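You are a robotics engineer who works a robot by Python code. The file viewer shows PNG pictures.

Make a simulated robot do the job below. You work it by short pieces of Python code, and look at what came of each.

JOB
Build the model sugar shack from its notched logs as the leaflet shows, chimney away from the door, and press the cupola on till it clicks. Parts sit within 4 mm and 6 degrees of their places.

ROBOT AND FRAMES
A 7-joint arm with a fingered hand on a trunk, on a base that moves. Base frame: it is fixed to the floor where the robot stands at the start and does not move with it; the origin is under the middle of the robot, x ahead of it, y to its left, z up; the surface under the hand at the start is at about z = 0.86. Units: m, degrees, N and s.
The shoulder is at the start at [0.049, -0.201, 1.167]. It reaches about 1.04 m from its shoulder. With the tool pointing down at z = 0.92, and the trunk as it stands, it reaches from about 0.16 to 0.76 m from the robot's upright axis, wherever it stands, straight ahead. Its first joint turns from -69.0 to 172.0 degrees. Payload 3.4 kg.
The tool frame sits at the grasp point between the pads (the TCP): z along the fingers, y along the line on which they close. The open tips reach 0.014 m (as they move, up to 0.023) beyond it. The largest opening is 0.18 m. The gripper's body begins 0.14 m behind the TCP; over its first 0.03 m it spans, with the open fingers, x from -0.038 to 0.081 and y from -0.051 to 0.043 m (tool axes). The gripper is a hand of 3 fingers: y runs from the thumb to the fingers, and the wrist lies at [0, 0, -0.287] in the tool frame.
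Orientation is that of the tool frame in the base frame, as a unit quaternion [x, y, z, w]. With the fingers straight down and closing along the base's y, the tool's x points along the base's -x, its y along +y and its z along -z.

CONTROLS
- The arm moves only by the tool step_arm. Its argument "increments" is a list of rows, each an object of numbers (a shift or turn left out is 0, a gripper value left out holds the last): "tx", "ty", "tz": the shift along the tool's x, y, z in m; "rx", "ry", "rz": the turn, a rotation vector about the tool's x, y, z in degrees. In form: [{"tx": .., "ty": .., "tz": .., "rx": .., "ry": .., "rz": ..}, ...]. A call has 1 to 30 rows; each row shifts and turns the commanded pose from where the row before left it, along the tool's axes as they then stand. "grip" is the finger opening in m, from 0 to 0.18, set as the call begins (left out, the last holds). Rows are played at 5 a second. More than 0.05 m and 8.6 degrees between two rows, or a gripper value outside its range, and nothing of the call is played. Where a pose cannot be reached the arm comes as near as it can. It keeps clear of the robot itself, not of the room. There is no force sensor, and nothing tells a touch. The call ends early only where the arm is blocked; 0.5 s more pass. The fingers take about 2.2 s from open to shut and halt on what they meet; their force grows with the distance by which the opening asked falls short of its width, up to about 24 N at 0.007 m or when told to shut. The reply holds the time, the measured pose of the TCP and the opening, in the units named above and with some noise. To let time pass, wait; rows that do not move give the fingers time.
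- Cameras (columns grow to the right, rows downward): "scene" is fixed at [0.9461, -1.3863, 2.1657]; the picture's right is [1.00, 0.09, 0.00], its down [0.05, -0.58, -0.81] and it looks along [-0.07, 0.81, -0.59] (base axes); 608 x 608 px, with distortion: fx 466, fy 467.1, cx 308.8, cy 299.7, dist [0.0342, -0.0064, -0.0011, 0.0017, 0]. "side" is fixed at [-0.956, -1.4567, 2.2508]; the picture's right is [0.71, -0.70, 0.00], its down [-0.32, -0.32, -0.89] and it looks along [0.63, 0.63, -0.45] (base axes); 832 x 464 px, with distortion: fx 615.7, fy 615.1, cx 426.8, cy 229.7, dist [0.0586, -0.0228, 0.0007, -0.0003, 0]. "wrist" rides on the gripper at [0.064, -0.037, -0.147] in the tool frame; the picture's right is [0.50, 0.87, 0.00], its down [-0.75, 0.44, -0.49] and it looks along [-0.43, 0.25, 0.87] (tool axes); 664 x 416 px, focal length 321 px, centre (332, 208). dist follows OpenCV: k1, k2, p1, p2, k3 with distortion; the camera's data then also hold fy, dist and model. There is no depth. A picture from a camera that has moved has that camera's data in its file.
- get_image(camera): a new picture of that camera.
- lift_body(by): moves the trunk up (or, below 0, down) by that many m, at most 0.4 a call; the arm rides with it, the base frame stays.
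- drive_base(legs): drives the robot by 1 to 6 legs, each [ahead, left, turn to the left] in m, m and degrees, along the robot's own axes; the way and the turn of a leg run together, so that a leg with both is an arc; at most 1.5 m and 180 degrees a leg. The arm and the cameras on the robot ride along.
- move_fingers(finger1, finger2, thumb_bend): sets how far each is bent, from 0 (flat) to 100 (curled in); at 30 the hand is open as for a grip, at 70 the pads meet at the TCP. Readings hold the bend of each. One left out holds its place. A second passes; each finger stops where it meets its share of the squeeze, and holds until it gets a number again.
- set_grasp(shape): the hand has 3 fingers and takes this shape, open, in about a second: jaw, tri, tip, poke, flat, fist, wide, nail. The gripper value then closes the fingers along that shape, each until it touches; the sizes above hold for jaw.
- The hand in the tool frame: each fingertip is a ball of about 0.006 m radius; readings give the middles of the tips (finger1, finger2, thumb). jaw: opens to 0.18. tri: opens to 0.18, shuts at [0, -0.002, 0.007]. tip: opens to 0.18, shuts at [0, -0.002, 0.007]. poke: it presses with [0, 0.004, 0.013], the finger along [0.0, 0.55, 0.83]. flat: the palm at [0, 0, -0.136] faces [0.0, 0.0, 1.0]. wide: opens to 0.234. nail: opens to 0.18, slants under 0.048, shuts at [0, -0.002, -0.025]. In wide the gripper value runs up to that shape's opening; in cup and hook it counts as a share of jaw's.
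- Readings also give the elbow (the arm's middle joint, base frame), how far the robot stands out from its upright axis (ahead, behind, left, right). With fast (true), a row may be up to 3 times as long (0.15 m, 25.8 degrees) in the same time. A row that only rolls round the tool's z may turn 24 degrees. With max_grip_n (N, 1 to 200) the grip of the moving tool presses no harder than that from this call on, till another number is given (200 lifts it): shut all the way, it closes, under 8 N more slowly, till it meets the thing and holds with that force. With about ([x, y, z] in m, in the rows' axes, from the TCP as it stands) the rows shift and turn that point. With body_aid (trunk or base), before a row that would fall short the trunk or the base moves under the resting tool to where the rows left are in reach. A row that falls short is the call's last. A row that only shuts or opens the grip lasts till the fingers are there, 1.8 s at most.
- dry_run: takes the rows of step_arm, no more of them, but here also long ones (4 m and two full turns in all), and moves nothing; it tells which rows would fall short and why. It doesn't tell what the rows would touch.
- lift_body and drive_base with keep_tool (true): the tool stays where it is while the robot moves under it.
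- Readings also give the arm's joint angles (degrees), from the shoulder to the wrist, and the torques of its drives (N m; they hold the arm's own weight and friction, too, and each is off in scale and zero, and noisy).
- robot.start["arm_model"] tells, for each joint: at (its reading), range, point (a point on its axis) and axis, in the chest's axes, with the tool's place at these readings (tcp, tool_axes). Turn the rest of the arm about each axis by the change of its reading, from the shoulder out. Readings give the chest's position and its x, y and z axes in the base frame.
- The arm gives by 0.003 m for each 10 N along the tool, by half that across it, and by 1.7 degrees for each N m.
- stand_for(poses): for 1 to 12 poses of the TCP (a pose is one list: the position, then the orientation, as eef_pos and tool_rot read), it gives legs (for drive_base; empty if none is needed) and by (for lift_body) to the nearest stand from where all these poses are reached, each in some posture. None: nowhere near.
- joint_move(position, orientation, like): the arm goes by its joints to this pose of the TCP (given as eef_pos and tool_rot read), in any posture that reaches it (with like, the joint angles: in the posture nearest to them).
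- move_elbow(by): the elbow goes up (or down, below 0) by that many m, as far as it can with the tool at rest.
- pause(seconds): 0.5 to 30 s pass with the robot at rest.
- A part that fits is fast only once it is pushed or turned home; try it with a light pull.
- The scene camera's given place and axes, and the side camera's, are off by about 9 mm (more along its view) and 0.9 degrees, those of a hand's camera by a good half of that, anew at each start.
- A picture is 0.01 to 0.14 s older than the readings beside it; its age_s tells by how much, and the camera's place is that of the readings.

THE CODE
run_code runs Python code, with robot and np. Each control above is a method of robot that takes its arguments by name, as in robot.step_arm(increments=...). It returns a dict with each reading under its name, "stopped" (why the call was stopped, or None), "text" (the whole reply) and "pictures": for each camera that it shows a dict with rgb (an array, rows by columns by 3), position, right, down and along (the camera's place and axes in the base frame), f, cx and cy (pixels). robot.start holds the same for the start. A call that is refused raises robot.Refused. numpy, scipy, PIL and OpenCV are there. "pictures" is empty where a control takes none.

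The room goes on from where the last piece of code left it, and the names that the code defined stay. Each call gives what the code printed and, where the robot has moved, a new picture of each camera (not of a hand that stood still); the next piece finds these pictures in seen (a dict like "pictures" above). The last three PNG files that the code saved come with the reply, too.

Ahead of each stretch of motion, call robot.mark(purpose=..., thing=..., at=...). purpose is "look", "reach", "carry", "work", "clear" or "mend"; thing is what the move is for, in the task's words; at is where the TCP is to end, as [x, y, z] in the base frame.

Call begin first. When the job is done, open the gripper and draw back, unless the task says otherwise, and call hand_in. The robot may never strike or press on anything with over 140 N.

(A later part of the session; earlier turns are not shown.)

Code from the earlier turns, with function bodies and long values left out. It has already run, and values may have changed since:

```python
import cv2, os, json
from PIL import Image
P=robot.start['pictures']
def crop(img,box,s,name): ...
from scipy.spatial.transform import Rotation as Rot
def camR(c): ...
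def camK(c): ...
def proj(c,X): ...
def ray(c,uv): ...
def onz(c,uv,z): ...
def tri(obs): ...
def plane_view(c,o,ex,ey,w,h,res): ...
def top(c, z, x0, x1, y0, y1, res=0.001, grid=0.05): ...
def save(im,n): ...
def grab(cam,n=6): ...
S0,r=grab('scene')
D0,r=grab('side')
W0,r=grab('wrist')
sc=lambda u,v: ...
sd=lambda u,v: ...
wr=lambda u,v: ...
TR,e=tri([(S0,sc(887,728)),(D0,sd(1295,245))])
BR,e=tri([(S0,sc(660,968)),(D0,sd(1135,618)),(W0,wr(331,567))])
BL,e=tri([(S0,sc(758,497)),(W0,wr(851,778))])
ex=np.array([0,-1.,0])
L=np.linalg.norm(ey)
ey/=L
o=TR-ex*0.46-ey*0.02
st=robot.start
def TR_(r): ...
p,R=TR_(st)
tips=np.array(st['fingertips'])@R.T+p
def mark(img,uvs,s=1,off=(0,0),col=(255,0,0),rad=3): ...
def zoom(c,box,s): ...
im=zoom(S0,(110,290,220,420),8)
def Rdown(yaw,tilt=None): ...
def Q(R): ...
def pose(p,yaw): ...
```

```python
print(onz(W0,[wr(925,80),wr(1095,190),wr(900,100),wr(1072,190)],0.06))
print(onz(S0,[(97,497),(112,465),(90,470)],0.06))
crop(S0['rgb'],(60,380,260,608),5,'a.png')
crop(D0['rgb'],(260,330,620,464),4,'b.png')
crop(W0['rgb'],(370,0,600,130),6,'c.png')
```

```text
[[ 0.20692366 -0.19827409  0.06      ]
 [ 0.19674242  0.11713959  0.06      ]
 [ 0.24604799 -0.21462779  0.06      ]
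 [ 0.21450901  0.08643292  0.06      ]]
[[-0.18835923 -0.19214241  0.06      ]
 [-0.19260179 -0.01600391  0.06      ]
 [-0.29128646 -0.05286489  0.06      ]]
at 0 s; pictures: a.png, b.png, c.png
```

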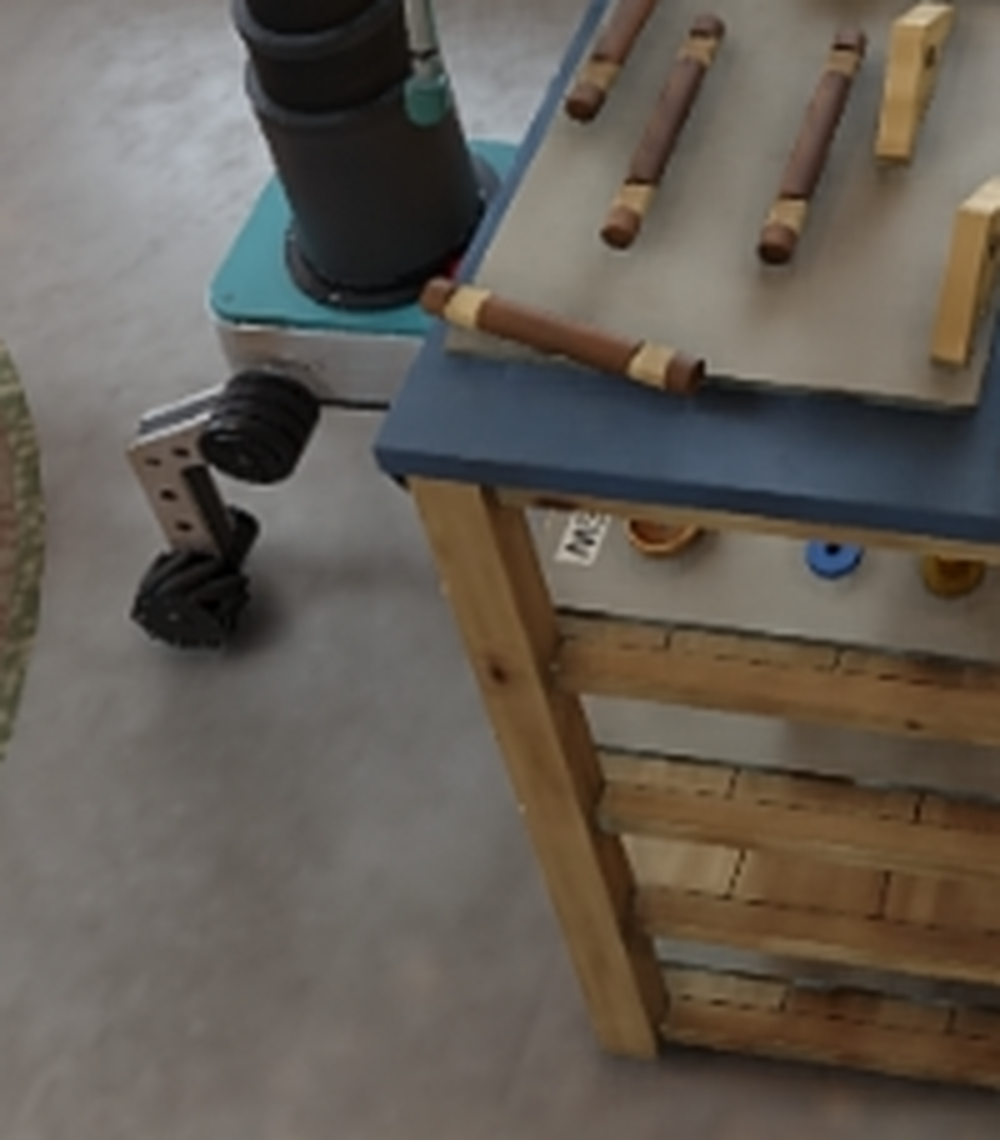

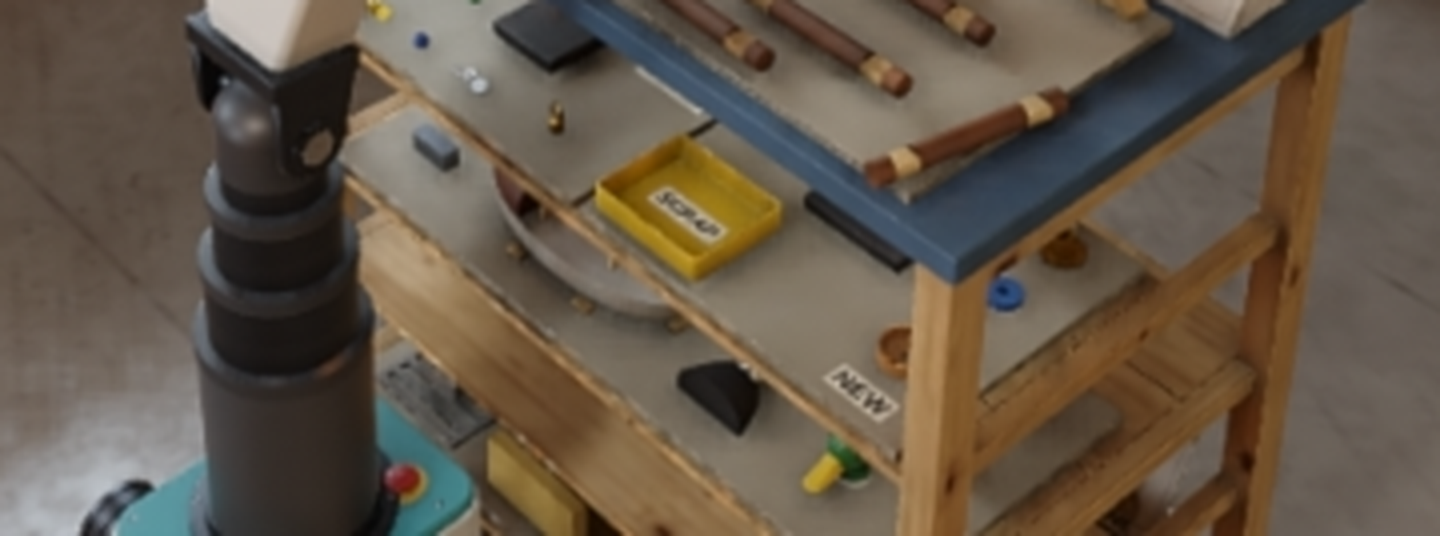

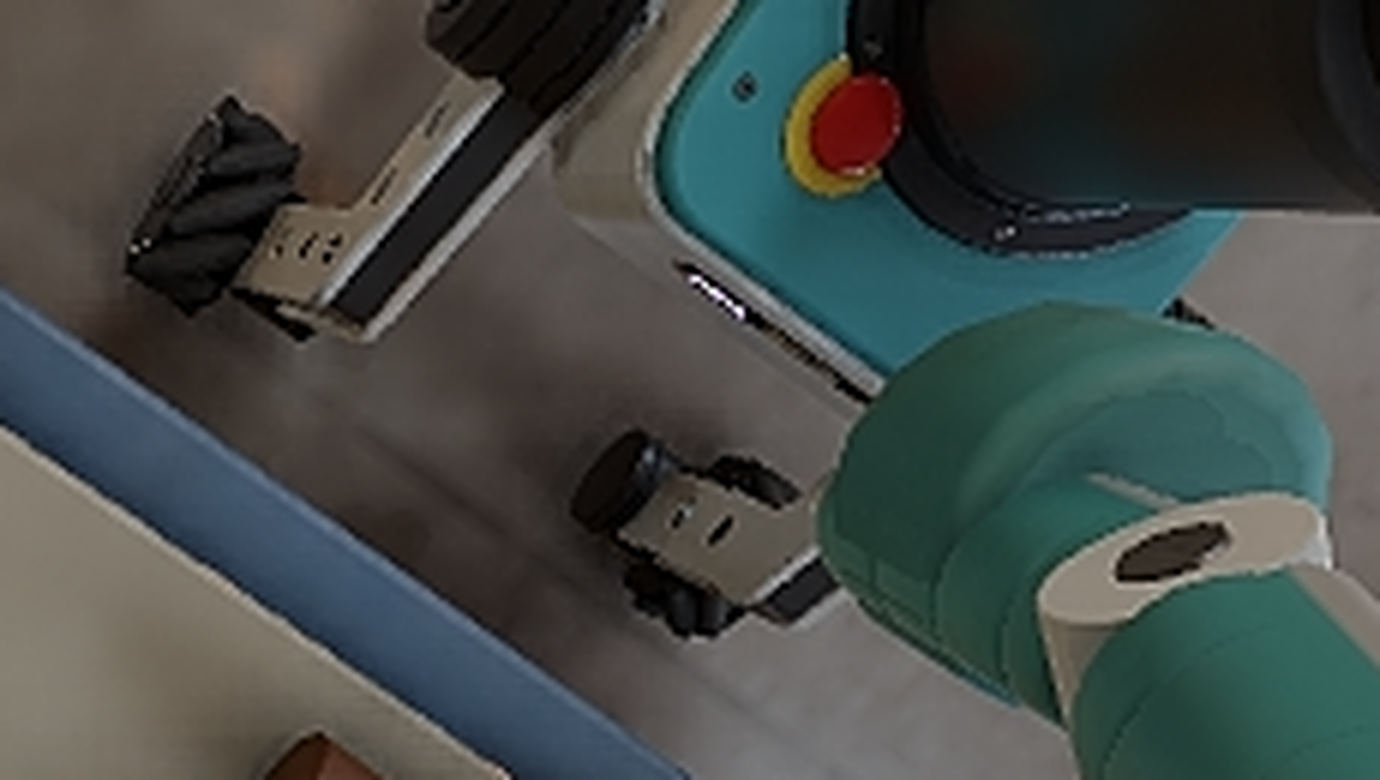

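```python
for x in [0.70,0.74,0.78,0.82,0.86,0.9]:
    for z in (0.88,0.96):
        print(x,z,robot.stand_for(poses=[pose([x,-0.2,z],90)])['text'].replace('\n',' '))
def shift(ps,dy): return [[q[0],q[1]-dy]+q[2:] for q in ps]
allp=[pose([0.44,0.43,0.88],0),pose([0.41,-0.45,0.88],0),pose([0.67,-0.37,0.9],90),pose([0.80,0.25,0.95],90),pose([0.58,0.03,1.03],-90),pose([0.36,0.03,0.89],30),pose([0.36,-0.15,0.88],90)]
for dy in (0.1,0.15,0.2,0.25,0.3):
    print(dy,robot.stand_for(poses=shift(allp,dy))['text'].replace('\n',' '),'|',robot.stand_for(poses=shift(allp[:3]+allp[4:],dy))['text'].replace('\n',' '))
```

```text
0.7 0.88 legs: [] by: -0.2
0.7 0.96 legs: [[0.0, 0.0, 15.0]] by: 0.0
0.74 0.88 legs: [[0.0, 0.0, 15.0]] by: -0.2
0.74 0.96 legs: [[0.0, 0.0, 30.0]] by: 0.0
0.78 0.88 legs: [[0.0, 0.0, 30.0]] by: -0.2
0.78 0.96 legs: [[0.0, 0.0, 60.0]] by: 0.0
0.82 0.88 legs: [[0.0, 0.0, 30.0]] by: -0.2
0.82 0.96 legs: [[0.075, 0.0, 0.0], [0.0, 0.0, 90.0]] by: 0.0
0.86 0.88 legs: [[0.075, -0.075, 0.0], [0.0, 0.0, 90.0]] by: 0.0
0.86 0.96 legs: [[0.075, -0.075, 0.0], [0.0, 0.0, 90.0]] by: 0.1
0.9 0.88 legs: [[0.075, -0.15, 0.0], [0.0, 0.0, 90.0]] by: 0.0
0.9 0.96 legs: [[0.075, -0.15, 0.0], [0.0, 0.0, 90.0]] by: 0.1
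0.1 legs: [[0.0, 0.075, 0.0], [0.0, 0.0, 15.0]] by: -0.2 | legs: [[0.0, 0.0, 15.0]] by: -0.1
0.15 legs: [[0.0, -0.075, 0.0], [0.0, 0.0, 30.0]] by: -0.2 | legs: [] by: -0.2
0.2 legs: [[0.0, 0.0, 15.0]] by: -0.2 | legs: [[0.0, -0.075, 0.0], [0.0, 0.0, 15.0]] by: -0.1
0.25 legs: [[0.0, -0.075, 0.0], [0.0, 0.0, 15.0]] by: -0.2 | legs: [[0.0, -0.15, 0.0], [0.0, 0.0, 15.0]] by: -0.1
0.3 legs: [[0.0, -0.075, 0.0], [0.0, 0.0, 15.0]] by: -0.2 | legs: [[0.0, -0.15, 0.0]] by: -0.2
at 0 s; pictures: scene, wrist, side
```

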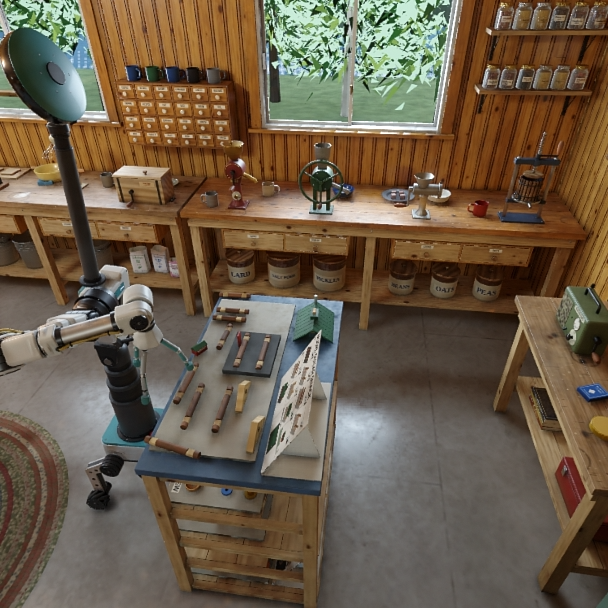

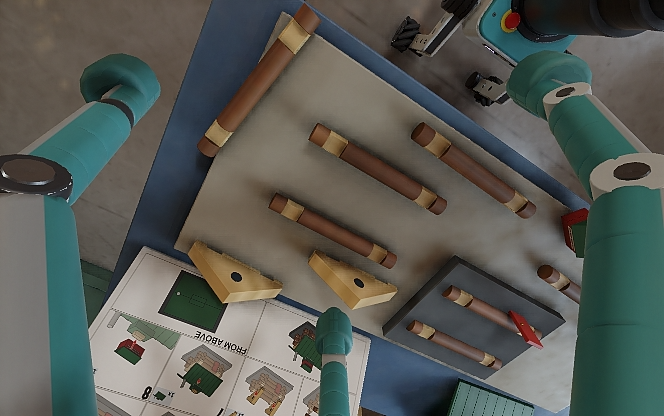

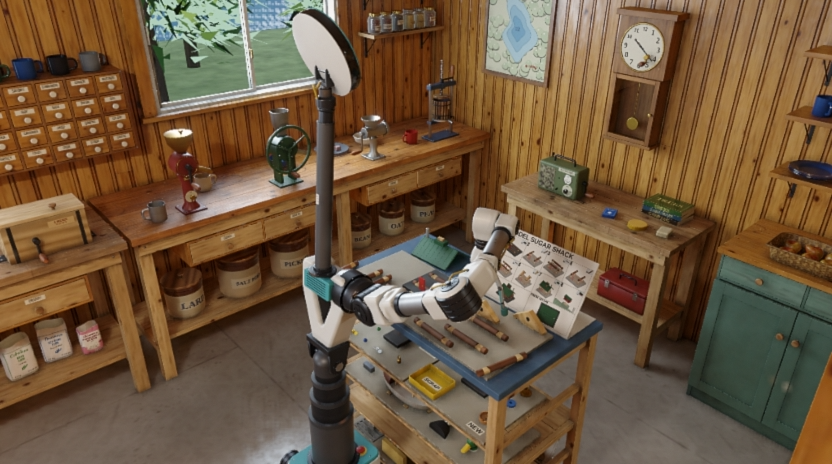

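```python
from scipy.optimize import least_squares
AM=robot.start['arm_model']
def fk(q):
    T=np.eye(4); pts=[]
    for i in range(7):
        a=np.array(AM['axis'][i]);a/=np.linalg.norm(a); pt=np.array(AM['point'][i])
        pts.append(T[:3,:3]@pt+T[:3,3])
        Rr=Rot.from_rotvec(a*np.radians(q[i]-AM['at'][i])).as_matrix()
        M=np.eye(4);M[:3,:3]=Rr;M[:3,3]=pt-Rr@pt; T=T@M
    return T[:3,:3]@np.array(AM['tcp'])+T[:3,3], T[:3,:3]@np.array(AM['tool_axes']).T, pts
CP=np.array(st['chest position']); CA=np.array(st['chest axes']).T
pp,RR,_=fk(st['joint angles']); print(CP+CA@pp, np.round(CA@RR,3))
lo=np.array(AM['range'])[:,0]; hi=np.array(AM['range'])[:,1]
def ik(p,R,q0,cp,ca,w=2e-5):
    def f(q):
        a,b,_=fk(q); return np.r_[cp+ca@a-p, 0.2*Rot.from_matrix(ca@b@R.T).as_rotvec(), w*(q-q0)]
    s=least_squares(f,np.clip(q0,lo+1e-3,hi-1e-3),bounds=(lo,hi))
    return s.x,np.linalg.norm(s.fun[:6])
def row(p0,R0,p1,R1):
    t=R0.T@(p1-p0); r=Rot.from_matrix(R0.T@R1).as_rotvec(degrees=True)
    return dict(tx=float(t[0]),ty=float(t[1]),tz=float(t[2]),rx=float(r[0]),ry=float(r[1]),rz=float(r[2]))
p,R=TR_(st)
for tgt,yaw in [([0.70,-0.2,0.88],0),([0.76,-0.2,0.88],0),([0.80,-0.2,0.95],0),([0.44,0.28,0.88],0),([0.63,-0.12,0.93],90),([0.63,-0.12,0.93],-90)]:
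    r=robot.dry_run(increments=[row(p,R,np.array(tgt),Rdown(yaw))]); print(tgt,yaw,r['text'])
    q,e=ik(np.array(tgt),Rdown(yaw),np.array(st['joint angles']),CP,CA); print(np.round(q),round(e,4))
```

```text
[ 0.36776814 -0.3666605   1.12565001] [[-1.    -0.    -0.001]
 [-0.     1.    -0.006]
 [ 0.001 -0.006 -1.   ]]
[0.7, -0.2, 0.88] 0 would fall short: row 1 (row 1: joint 1, 2 at its end (1 is at the shoulder); short by 0.03 m and 0.0 degrees; another posture of the arm reaches the last pose; with body_aid the robot looks for a place from which the rows are in reach)
fingertips at the last pose, as now bent (base frame): [[0.617, -0.151, 0.875], [0.783, -0.151, 0.876], [0.7, -0.295, 0.875]]
[-66. 147.  53.  66. -64.  70. 114.] 0.0168
[0.76, -0.2, 0.88] 0 would fall short: row 1 (row 1: joint 1, 2 at its end (1 is at the shoulder); short by 0.084 m and 0.0 degrees; another posture of the arm reaches the last pose; with body_aid the robot looks for a place from which the rows are in reach)
fingertips at the last pose, as now bent (base frame): [[0.677, -0.151, 0.875], [0.843, -0.151, 0.876], [0.76, -0.295, 0.876]]
[-66. 147.  51.  62. -60.  63. 109.] 0.0475
[0.8, -0.2, 0.95] 0 would fall short: row 1 (row 1: joint 1, 2 at its end (1 is at the shoulder); short by 0.113 m and 0.0 degrees; another posture of the arm reaches the last pose; with body_aid the robot looks for a place from which the rows are in reach)
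fingertips at the last pose, as now bent (base frame): [[0.717, -0.151, 0.945], [0.883, -0.151, 0.946], [0.8, -0.295, 0.946]]
[-66. 147.  60.  56. -64.  69. 107.] 0.0621
[0.44, 0.28, 0.88] 0 would fall short: row 1 (row 1: joint 1, 2 at its end (1 is at the shoulder); short by 0.332 m and 0.0 degrees; another posture of the arm reaches the last pose; with body_aid the robot looks for a place from which the rows are in reach)
fingertips at the last pose, as now bent (base frame): [[0.357, 0.329, 0.875], [0.523, 0.329, 0.875], [0.44, 0.185, 0.875]]
[-66. 147.  65. 116. -75.  33. 164.] 0.2073
[0.63, -0.12, 0.93] 90 would fall short: row 1 (row 1: joint 1, 2 at its end (1 is at the shoulder); short by 0.017 m and 3.0 degrees; another posture of the arm reaches the last pose; with body_aid the robot looks for a place from which the rows are in reach)
fingertips at the last pose, as now bent (base frame): [[0.582, -0.202, 0.925], [0.582, -0.036, 0.925], [0.726, -0.119, 0.926]]
[-66. 147.  67.  78. -72.  79.  40.] 0.008
[0.63, -0.12, 0.93] -90 would fall short: row 1 (row 1: joint 2, 7 at its end (1 is at the shoulder); short by 0.15 m and 34.0 degrees; another posture of the arm reaches the last pose; with body_aid the robot looks for a place from which the rows are in reach)
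fingertips at the last pose, as now bent (base frame): [[0.678, -0.036, 0.925], [0.678, -0.202, 0.925], [0.534, -0.119, 0.925]]
[-44. 147.  20.  89. -20.  46. 172.] 0.0913
at 0 s; pictures: scene, wrist, side
```

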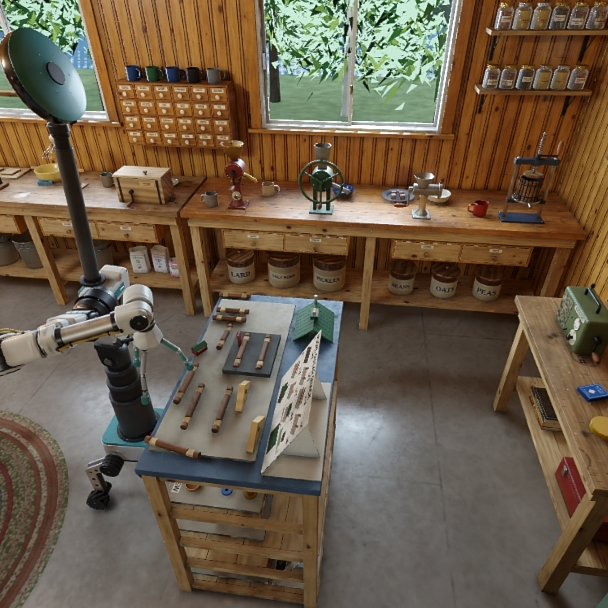

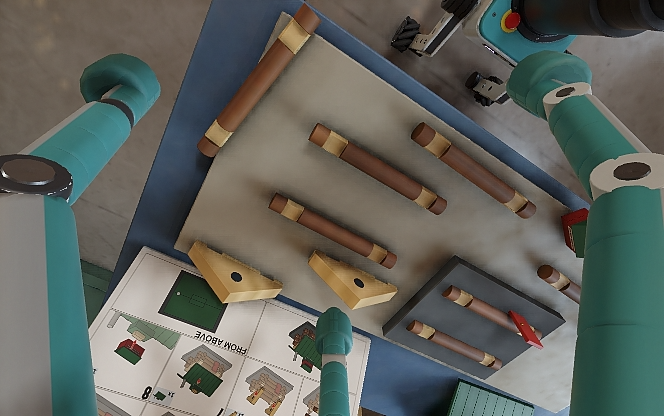

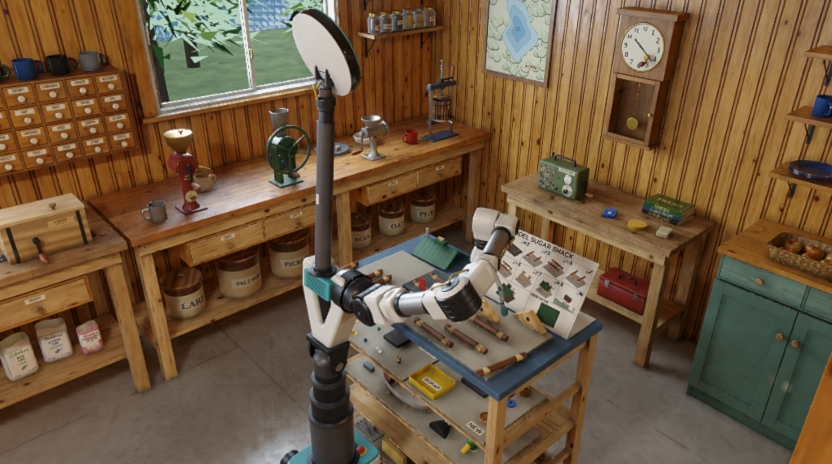

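```python
rng=np.random.default_rng(0)
def sols(p,R,cp,ca,n=40):
    out=[]
    for i in range(n):
        q,e=ik(np.array(p),R,rng.uniform(lo,hi),cp,ca,w=1e-6)
        if e<5e-4:
            el=cp+ca@fk(q)[2][3]; out.append((np.round(q),np.round(el,2),round(min((q-lo).min(),(hi-q).min()))))
    return sorted(out,key=lambda a:a[0][0])
cp=CP+[0,0.2,0]
for s in sols([0.58,0.03,0.92],Rdown(0),cp,CA): print(*s)
```

```text
[-52. 145.  45.  89. -62.  68. 128.] [ 0.34 -0.21  1.32] 2
[-51. 145.  43.  89. -60.  67. 127.] [ 0.34 -0.2   1.33] 2
[-49. 147.  39.  90. -57.  65. 126.] [ 0.34 -0.19  1.34] 0
[-49. 147.  40.  90. -57.  65. 126.] [ 0.34 -0.19  1.34] 0
[-49. 147.  40.  90. -57.  65. 126.] [ 0.34 -0.19  1.34] 0
[-49. 147.  40.  90. -58.  65. 126.] [ 0.34 -0.2   1.34] 0
[-48. 145.  49. 110. 114. -65. -31.] [ 0.33 -0.2   1.35] 2
[  73.   38.  -55.  110.   79. -115.  -26.] [ 0.35 -0.22  1.06] 0
[  73.   38.  -55.  110.   79. -115.  -26.] [ 0.35 -0.22  1.06] 0
[  74.   37.  -50.   88. -110.  115.  131.] [ 0.36 -0.21  1.07] 0
[  74.   37.  -50.   88. -110.  115.  131.] [ 0.36 -0.21  1.07] 0
[ 94.  45. -82. 111.  91. -97. -24.] [ 0.34 -0.25  1.16] 18
[ 134.   30. -147.   90.  -52.   61.  123.] [ 0.33 -0.18  1.36] 0
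[ 134.   30. -147.   90.  -52.   61.  123.] [ 0.33 -0.18  1.36] 0
at 0 s; pictures: none, as the robot has not moved
```

```python
qg=np.array([112,42,-105,90,-75,88,40.])
def ik_m(p,R,cp,ca,q0=None):
    # best margin solution in the good branch
    def f(q):
        a,b,_=fk(q); m=np.minimum(q-lo,hi-q)
        return np.r_[cp+ca@a-p, 0.2*Rot.from_matrix(ca@b@R.T).as_rotvec(), 3e-5*np.maximum(0,45-m)]
    best=None
    for j7 in (120,0,-120):
        q=(qg if q0 is None else q0).copy(); q[6]=j7
        s=least_squares(f,q,bounds=(lo,hi))
        if best is None or s.cost<best.cost: best=s
    return best.x,np.linalg.norm(best.fun[:6])
T={'S4':([0.43,0.43,0.875],0),'S4b':([0.43,0.43,0.875],180),'S1':([0.44,0.12,0.875],90),'L4':([0.41,-0.45,0.875],170),'L4b':([0.41,-0.45,0.875],-10),'L2':([0.42,-0.27,0.875],270),'L1':([0.36,-0.15,0.875],90),
 'G2':([0.67,-0.37,0.9],90),'G2b':([0.67,-0.37,0.9],270),'b0':([0.58,0.1,0.9],0),'b180':([0.58,-0.04,0.9],180),'b270':([0.53,0.03,0.92],270),'b90':([0.63,0.03,0.92],90),'roof':([0.80,0.25,0.95],90),'roofb':([0.80,0.25,0.95],270),'roofP':([0.58,0.03,1.05],270),'cup':([0.36,0.03,0.89],130)}
for (bx,by,h) in [(0,0.2,0),(-0.015,0.2,15)]:
    Rb=Rot.from_euler('z',h,degrees=True).as_matrix(); cp=Rb@CP+[bx,by,0]; ca=Rb@CA
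    print(bx,by,h)
    for k,(t,y) in T.items():
        q,e=ik_m(np.array(t),Rdown(y),cp,ca); print('  ',k,np.round(q),round(e,3),np.round(cp+ca@fk(q)[2][3],2))
```

```text
0 0.2 0
   S4 [ 112.   -9. -111.   79.  -68.   71.  171.] 0.0 [0.41 0.09 1.26]
   S4b [ 106.   -7. -104.   78.  -76.   78.   -7.] 0.0 [0.42 0.08 1.23]
   S1 [ 109.   39. -107.  113.  -84.   78.   71.] 0.0 [ 0.36 -0.22  1.23]
   L4 [  9. 105. -25.  78. -70.  73. -98.] 0.0 [ 0.07 -0.38  1.26]
   L4b [  9. 105. -25.  78. -70.  73.  82.] 0.0 [ 0.07 -0.38  1.26]
   L2 [ 107.   90. -102.  103.  -90.   89. -167.] 0.0 [ 0.08 -0.39  1.17]
   L1 [ 107.   89. -103.  124.  -90.   89.   36.] 0.0 [ 0.09 -0.38  1.17]
   G2 [ 102.   48. -106.   27.  -78.   89.  -22.] 0.0 [ 0.33 -0.27  1.19]
   G2b [ 102.   48. -107.   27.  -77.   88.  158.] 0.0 [ 0.33 -0.27  1.19]
   b0 [ 110.   34. -109.   86.  -77.   80.  139.] 0.0 [ 0.38 -0.19  1.24]
   b180 [ 110.   50. -108.   88.  -81.   83.  -54.] 0.0 [ 0.31 -0.28  1.22]
   b270 [ 113.   47. -109.   99.  -79.   83. -131.] 0.0 [ 0.33 -0.26  1.24]
   b90 [ 110.   37. -109.   76.  -76.   83.   37.] 0.0 [ 0.37 -0.21  1.24]
   roof [ 103.  -12. -147.    5.  -31.   86.   15.] 0.029 [0.42 0.1  1.19]
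   roofb [ 103.  -12. -147.    5.  -31.   86. -165.] 0.029 [0.42 0.1  1.19]
   roofP [ 125.   40. -110.   83.  -68.   92. -140.] 0.0 [ 0.33 -0.22  1.31]
   cup [ 112.   58. -108.  130.  -85.   82.   30.] 0.0 [ 0.27 -0.31  1.22]
-0.015 0.2 15
   S4 [ 123.    4. -127.   89.  -57.   60.  172.] 0.0 [0.43 0.11 1.33]
   S4b [ 107.   10. -106.   87.  -78.   77.   -1.] 0.0 [0.46 0.08 1.23]
   S1 [ 109.   59. -107.  120.  -87.   82.   74.] 0.0 [ 0.38 -0.23  1.21]
   L4 [  60.  115.  -77.   80.  -71.   74. -101.] 0.0 [ 0.08 -0.36  1.25]
   L4b [ 60. 115. -77.  80. -71.  74.  79.] 0.0 [ 0.08 -0.36  1.25]
   L2 [  69.  112.  -74.  106.  -83.   79. -170.] 0.0 [ 0.08 -0.36  1.23]
   L1 [ 61. 114. -66. 128. -85.  75.  31.] 0.0 [ 0.08 -0.36  1.25]
   G2 [ 106.   71. -106.   37.  -84.   89.  -19.] 0.0 [ 0.32 -0.28  1.19]
   G2b [ 106.   71. -106.   37.  -83.   89.  161.] 0.0 [ 0.32 -0.28  1.19]
   b0 [ 111.   54. -109.   95.  -81.   83.  143.] 0.0 [ 0.4  -0.2   1.22]
   b180 [ 111.   71. -107.   95.  -85.   88.  -52.] 0.0 [ 0.32 -0.29  1.2 ]
   b270 [ 115.   68. -108.  106.  -83.   88. -128.] 0.0 [ 0.34 -0.27  1.22]
   b90 [ 112.   58. -108.   85.  -81.   87.   40.] 0.0 [ 0.38 -0.22  1.22]
   roof [ 103.    3. -147.    4.  -33.   92.   14.] 0.006 [0.46 0.11 1.19]
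   roofb [ 103.    3. -147.    4.  -33.   92. -166.] 0.006 [0.46 0.11 1.19]
   roofP [ 128.   60. -110.   90.  -74.   98. -136.] 0.0 [ 0.35 -0.24  1.28]
   cup [ 111.   80. -105.  136.  -88.   88.   31.] 0.0 [ 0.28 -0.32  1.19]
at 0 s; pictures: none, as the robot has not moved
```

```python
def grab(cam,n=6):
    ims=[];cs=[]
    for i in range(n):
        r=robot.get_image(camera=cam); c=dict(r['pictures'][cam]); ims.append(c['rgb'].astype(np.float32)); cs.append(c)
    c['rgb']=np.clip(np.mean(ims,0)+0.5,0,255).astype(np.uint8)
    c['position']=np.mean([k['position'] for k in cs],0)
    Rm=Rot.from_matrix([camR(k) for k in cs]).mean().as_matrix()
    c['right'],c['down'],c['along']=Rm
    c['sd']=np.std([k['position'] for k in cs],0)
    return c
W0=grab('wrist',8); print(W0['position'],W0['sd'],camR(W0))
print(robot.get_image(camera='wrist').keys())
V=[W0]
robot.mark(purpose='reach',thing='short log',at=[0.369,-0.18,1.122])
r=robot.drive_base(legs=[[0,0.19,0]]); print(r['text'])
W=grab('wrist',8); V.append(W); print(W['position'],W['sd'])
S1=grab('scene'); D1=grab('side')
save(zoom(W,(0,0,664,416),2.3),'a.png')
```

```text
[ 0.3052 -0.4095  1.2699] [5.19259273e-17 0.00000000e+00 0.00000000e+00] [[-5.00900560e-01  8.65504495e-01  7.74122933e-04]
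 [ 7.54066767e-01  4.35967911e-01  4.91238529e-01]
 [ 4.24831662e-01  2.46645394e-01 -8.71024746e-01]]
dict_keys(['stopped', 'text', 'taken', 'pictures'])
time: 1.8
eef_pos: [0.3695, -0.1855, 1.1203]
tool_rot: [0.0, 1.0, 0.004, -0.001]
grip_width: 0.1801
shape: jaw
bend: [30.0, 30.0, 30.0]
fingertips: [[0.0827, 0.0478, 0.0068], [-0.0829, 0.0476, 0.0071], [0.0008, -0.0963, 0.0069]]
joint angles: [11.8, 116.1, 12.5, 109.3, -58.8, 98.0, 113.0]
joint torques: [7.59, 15.76, 8.87, -3.38, 1.15, -0.1, 0.05]
elbow: [0.0605, -0.351, 1.3448]
trunk travel left (down, up): [-0.275, 0.267]
robot x, y, heading: [0.0018, 0.1959, -0.0]
stands out: [0.462, 0.262, 0.262, 0.634]
chest position: [0.0313, 0.185, 1.1677]
chest axes: [[0.9952, 0.0006, -0.0978], [0.0, 1.0, 0.0062], [0.0978, -0.0062, 0.9952]]
[ 0.3048 -0.2227  1.2672] [0.00000000e+00 5.19259273e-17 0.00000000e+00]
at 2 s; pictures: scene, wrist, side, a.png
```

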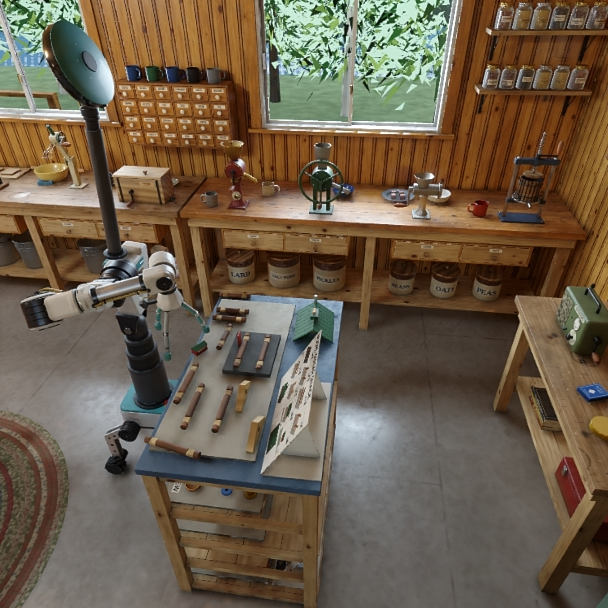

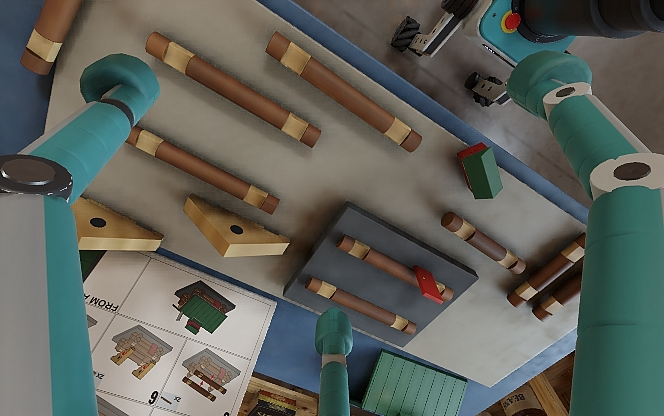

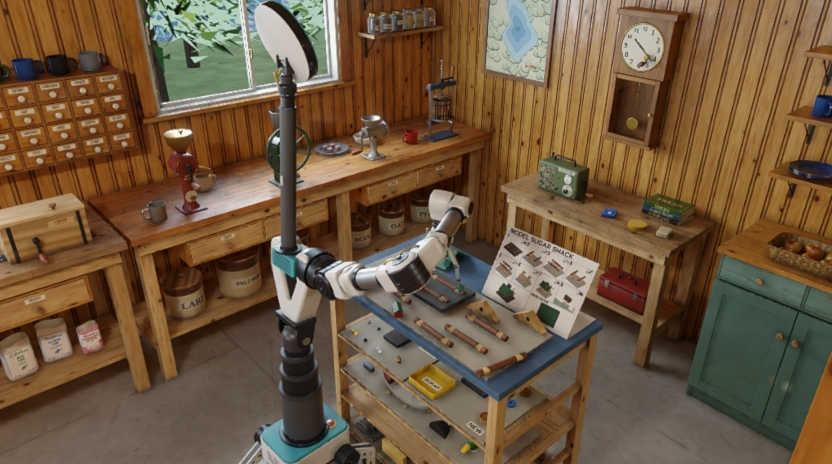

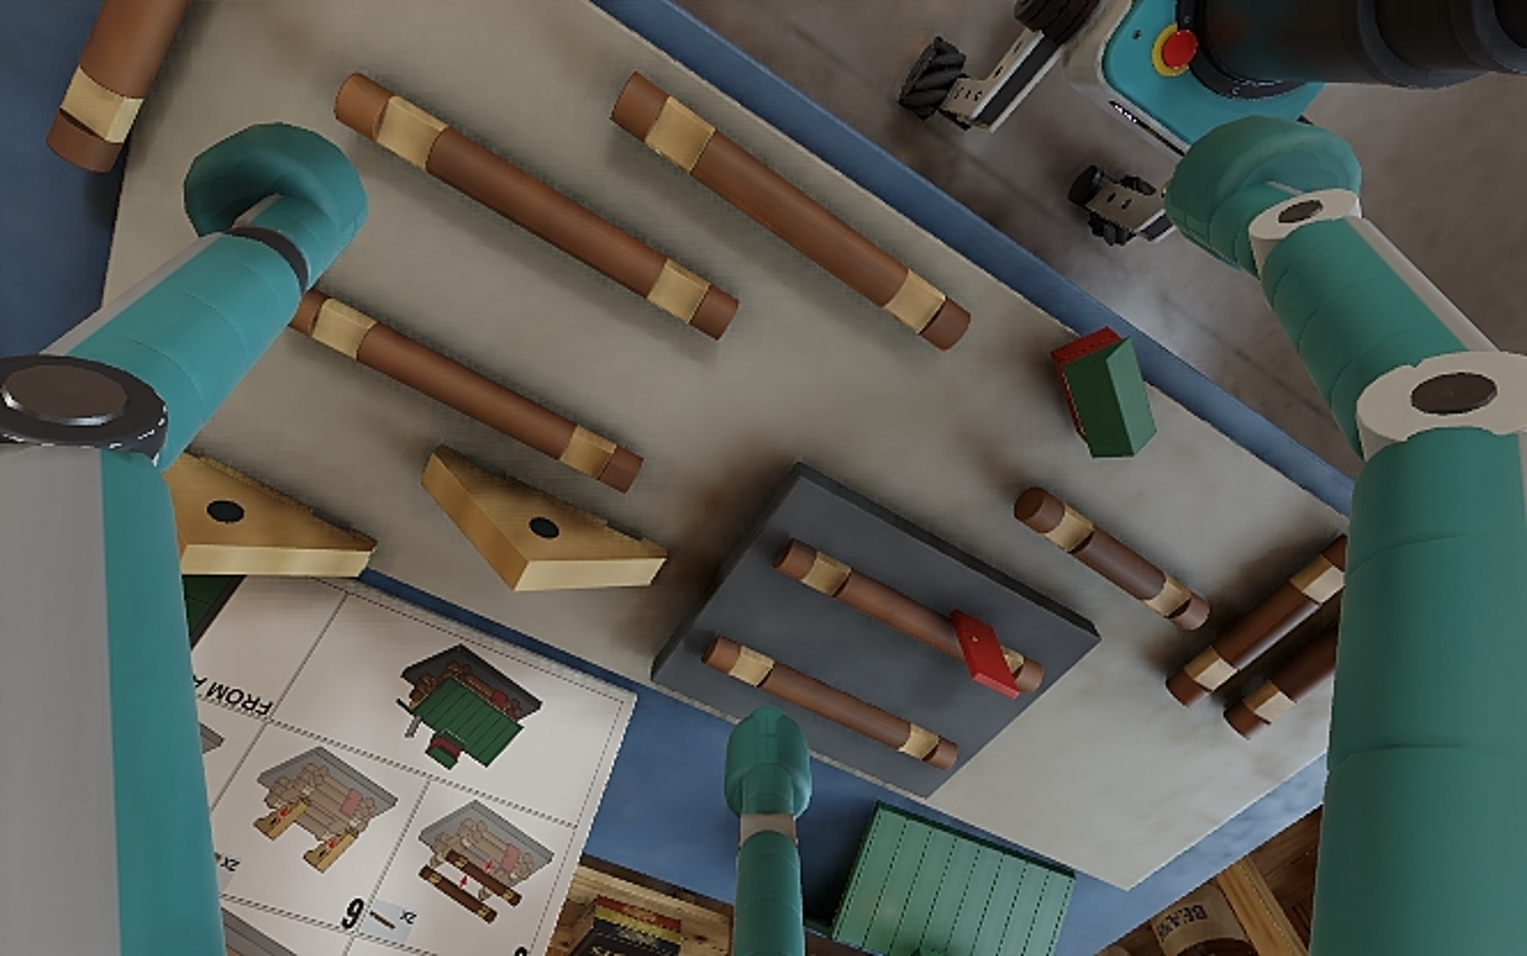

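```python
D1=grab('side',12)
save(plane_view(D1,o,ex,ey,0.5,L+0.05,0.0004),'a.png')
save(plane_view(V[1],o,ex,ey,0.5,L+0.05,0.0004),'b.png')
save(zoom(V[1],(270,130,600,400),4.5),'c.png')
```

```text
at 2 s; pictures: a.png, b.png, c.png
```

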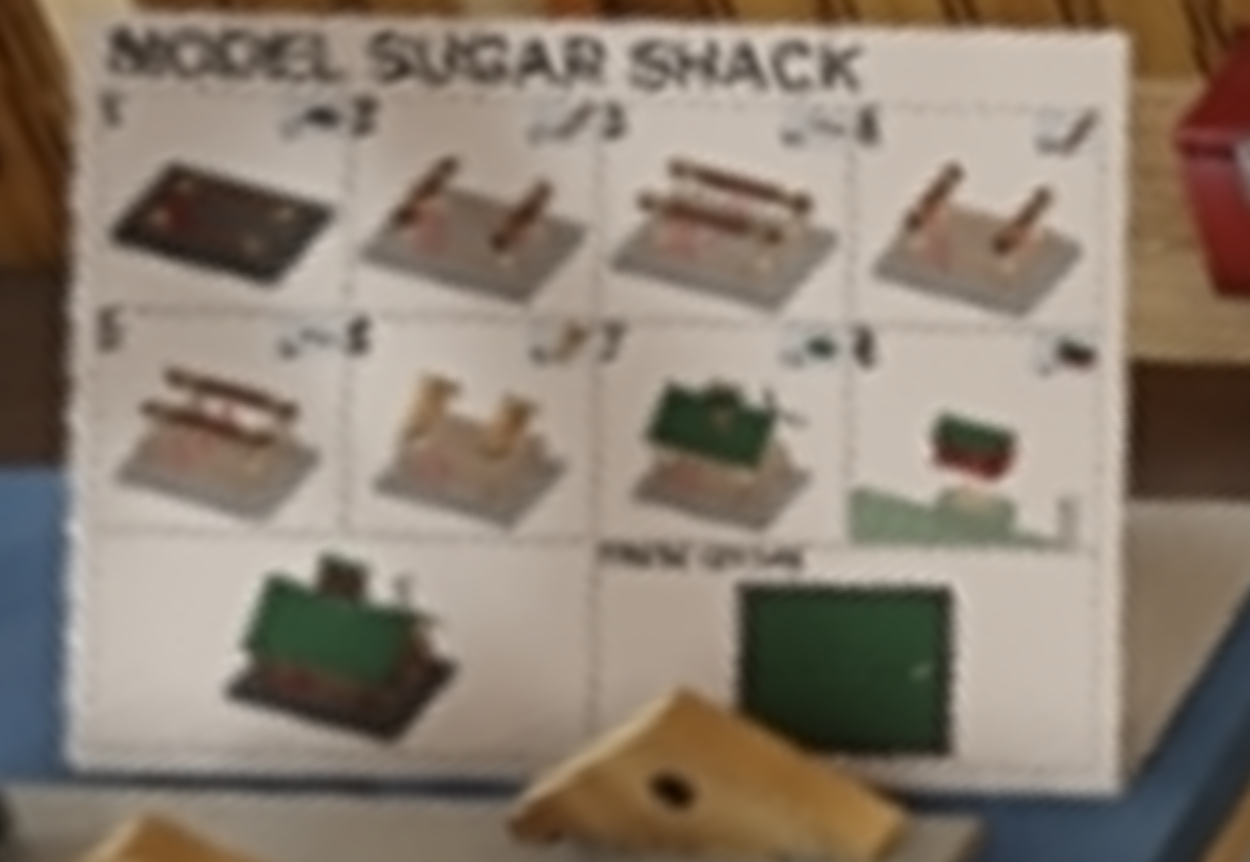

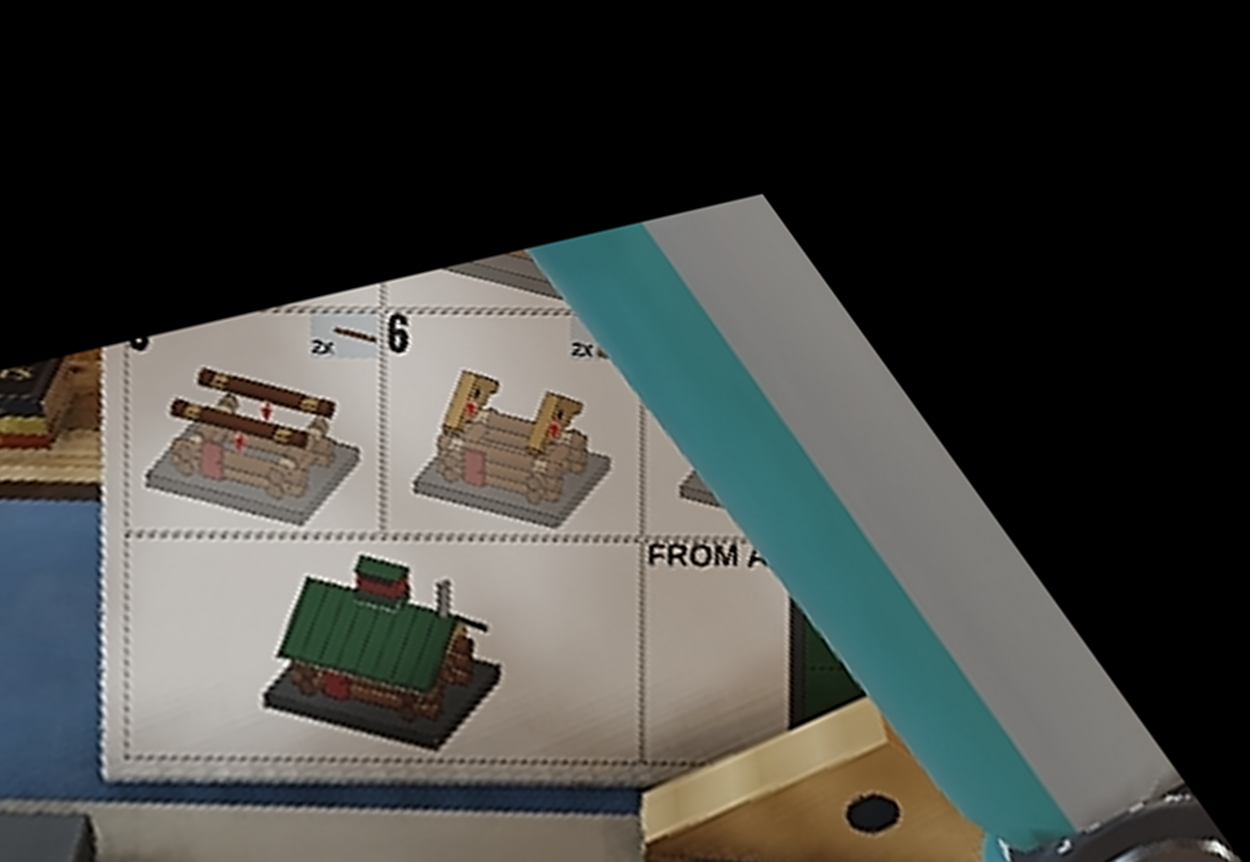

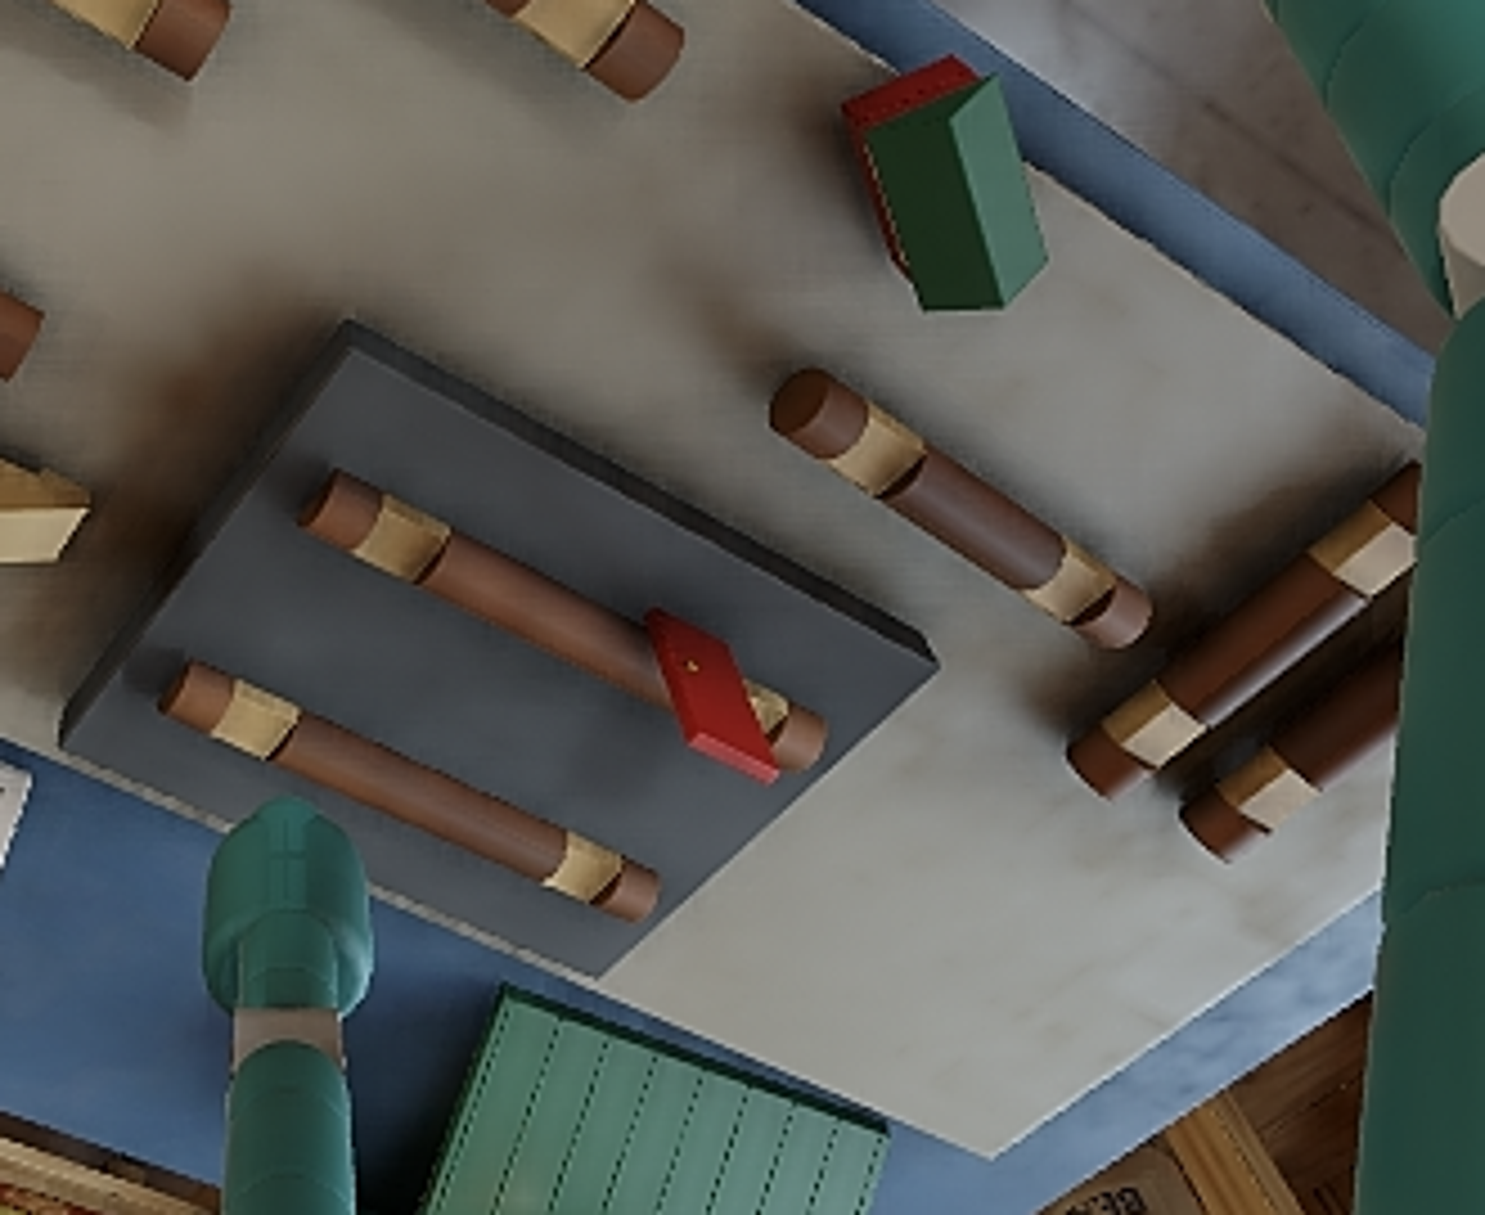

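```python
st1=r
CP=np.array(r['chest position']); CA=np.array(r['chest axes']).T
z45=lambda u,v:np.array([270+u/4.5-0.5,130+v/4.5-0.5])
# plate corners, both wrist views
for a,b in [((1050,603),(352,345)),((882,768),(62,747)),((1299,738),(940,664)),((1122,871),(598,978))]:
    print('plate',tri([(V[0],wr(*a)),(V[1],z45(*b))]))
print('door',tri([(V[0],wr(1247,801)),(V[1],z45(772,783))]))
print('knob',tri([(V[0],wr(1201,745)),(V[1],z45(691,665))]))
print('S1 end',tri([(V[0],wr(1255,627)),(V[1],z45(800,402))]))
print('mat',tri([(V[0],wr(1278,948)),(V[1],z45(992,1158))]))
print('gable',tri([(V[0],wr(808,711)),(V[1],wr(515,590))]))
print(onz(V[1],[z45(800,402),z45(1120,620),z45(1090,775),z45(1205,835)],0.872))
q0=np.array(r['joint angles'])
q1,e=ik_m(np.array([0.43,0.125,1.0]),Rdown(90),CP,CA); print(q1,e)
for s in np.linspace(0,1,11):
    a,b,pts=fk(q0+(q1-q0)*s); print(np.round(CP+CA@a,3),np.round((CA@b)[:,2],2),np.round(CP+CA@pts[3],2))
```

```text
plate (array([ 0.47536055, -0.09728643,  0.89339499]), [array([ 0.1, -0.3]), array([-0.1,  0.3])])
plate (array([ 0.66038906, -0.10258105,  0.89530365]), [array([-0.2,  0.9]), array([ 0.3, -0.9])])
plate (array([0.47932943, 0.13695209, 0.89812858]), [array([-0.1,  0.2]), array([ 0.1, -0.2])])
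plate (array([0.64607391, 0.11294955, 0.91647359]), [array([-0.2,  1.5]), array([ 0.4, -1.6])])
door (array([0.50776561, 0.06424874, 0.96047807]), [array([-0.3,  1. ]), array([ 0.4, -1.1])])
knob (array([0.50182375, 0.03894819, 0.93033383]), [array([-0.2,  0.5]), array([ 0.2, -0.5])])
S1 end (array([0.42249784, 0.02861106, 0.89769185]), [array([-0.1,  0.2]), array([ 0.1, -0.2])])
mat (array([0.69272704, 0.37331004, 0.88299931]), [array([-0.1,  1.1]), array([ 0.1, -1.1])])
gable (array([ 0.59068565, -0.21319841,  0.94548491]), [array([ 0.1, -0.3]), array([-0.1,  0.3])])
[[0.43103735 0.04615965 0.872     ]
 [0.44517076 0.20401582 0.872     ]
 [0.50561796 0.25086779 0.872     ]
 [0.50693421 0.31427626 0.872     ]]
[ 126.0283851    37.11108363 -108.799275    111.13414765  -67.32063705
   82.30768672   68.46333627] 2.5848462855277298e-06
[ 0.367 -0.179  1.123] [-0.  0. -1.] [ 0.06 -0.35  1.34]
[ 0.367 -0.187  1.096] [ 0.04  0.15 -0.99] [ 0.04 -0.37  1.29]
[ 0.376 -0.172  1.068] [ 0.06  0.28 -0.96] [ 0.05 -0.39  1.24]
[ 0.391 -0.139  1.044] [ 0.06  0.4  -0.91] [ 0.07 -0.39  1.19]
[ 0.409 -0.09   1.029] [ 0.03  0.48 -0.87] [ 0.11 -0.39  1.15]
[ 0.422 -0.033  1.023] [-0.02  0.52 -0.85] [ 0.16 -0.38  1.13]
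[0.429 0.026 1.021] [-0.07  0.51 -0.86] [ 0.21 -0.36  1.14]
[0.428 0.077 1.019] [-0.11  0.45 -0.89] [ 0.26 -0.33  1.16]
[0.424 0.114 1.015] [-0.11  0.34 -0.93] [ 0.3 -0.3  1.2]
[0.423 0.131 1.006] [-0.08  0.19 -0.98] [ 0.33 -0.26  1.26]
[0.43  0.125 1.   ] [ 0.  0. -1.] [ 0.33 -0.22  1.32]
at 2 s; pictures: none, as the robot has not moved
```

```python
tg=[0.435,0.125,1.01]
q1,e=ik_m(np.array(tg),Rdown(90),CP,CA)
robot.mark(purpose='reach',thing='short log',at=tg)
r=robot.joint_move(position=tg,orientation=Q(Rdown(90)),like=[float(x) for x in q1]); print(r['text'])
W=grab('wrist',8); V.append(W); print(W['position'],camR(W))
save(zoom(W,(0,0,664,416),2.3),'a.png')
```

```text
time: 7.4
eef_pos: [0.4348, 0.1243, 1.0109]
tool_rot: [0.707, -0.707, 0.0, 0.0]
grip_width: 0.1801
shape: jaw
bend: [30.0, 30.0, 30.0]
fingertips: [[0.0827, 0.0478, 0.0068], [-0.0829, 0.0476, 0.0071], [0.0008, -0.0963, 0.0069]]
joint angles: [124.9, 37.1, -105.5, 110.2, -67.5, 85.1, 68.9]
joint torques: [19.2, -1.35, 9.11, -2.34, 1.17, -0.05, 0.11]
elbow: [0.3382, -0.2143, 1.3175]
trunk travel left (down, up): [-0.275, 0.267]
robot x, y, heading: [0.0018, 0.196, -0.0]
stands out: [0.544, 0.261, 0.262, 0.488]
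chest position: [0.0329, 0.189, 1.1677]
chest axes: [[0.9949, 0.0004, -0.1004], [0.0, 1.0, 0.0035], [0.1004, -0.0035, 0.9949]]
[0.4703 0.0597 1.1565] [[-8.66365495e-01 -4.99409838e-01 -8.02122607e-04]
 [-4.35293839e-01  7.54349170e-01  4.91402691e-01]
 [-2.44806258e-01  4.26083494e-01 -8.70932117e-01]]
at 7 s; pictures: scene, wrist, side, a.png
```

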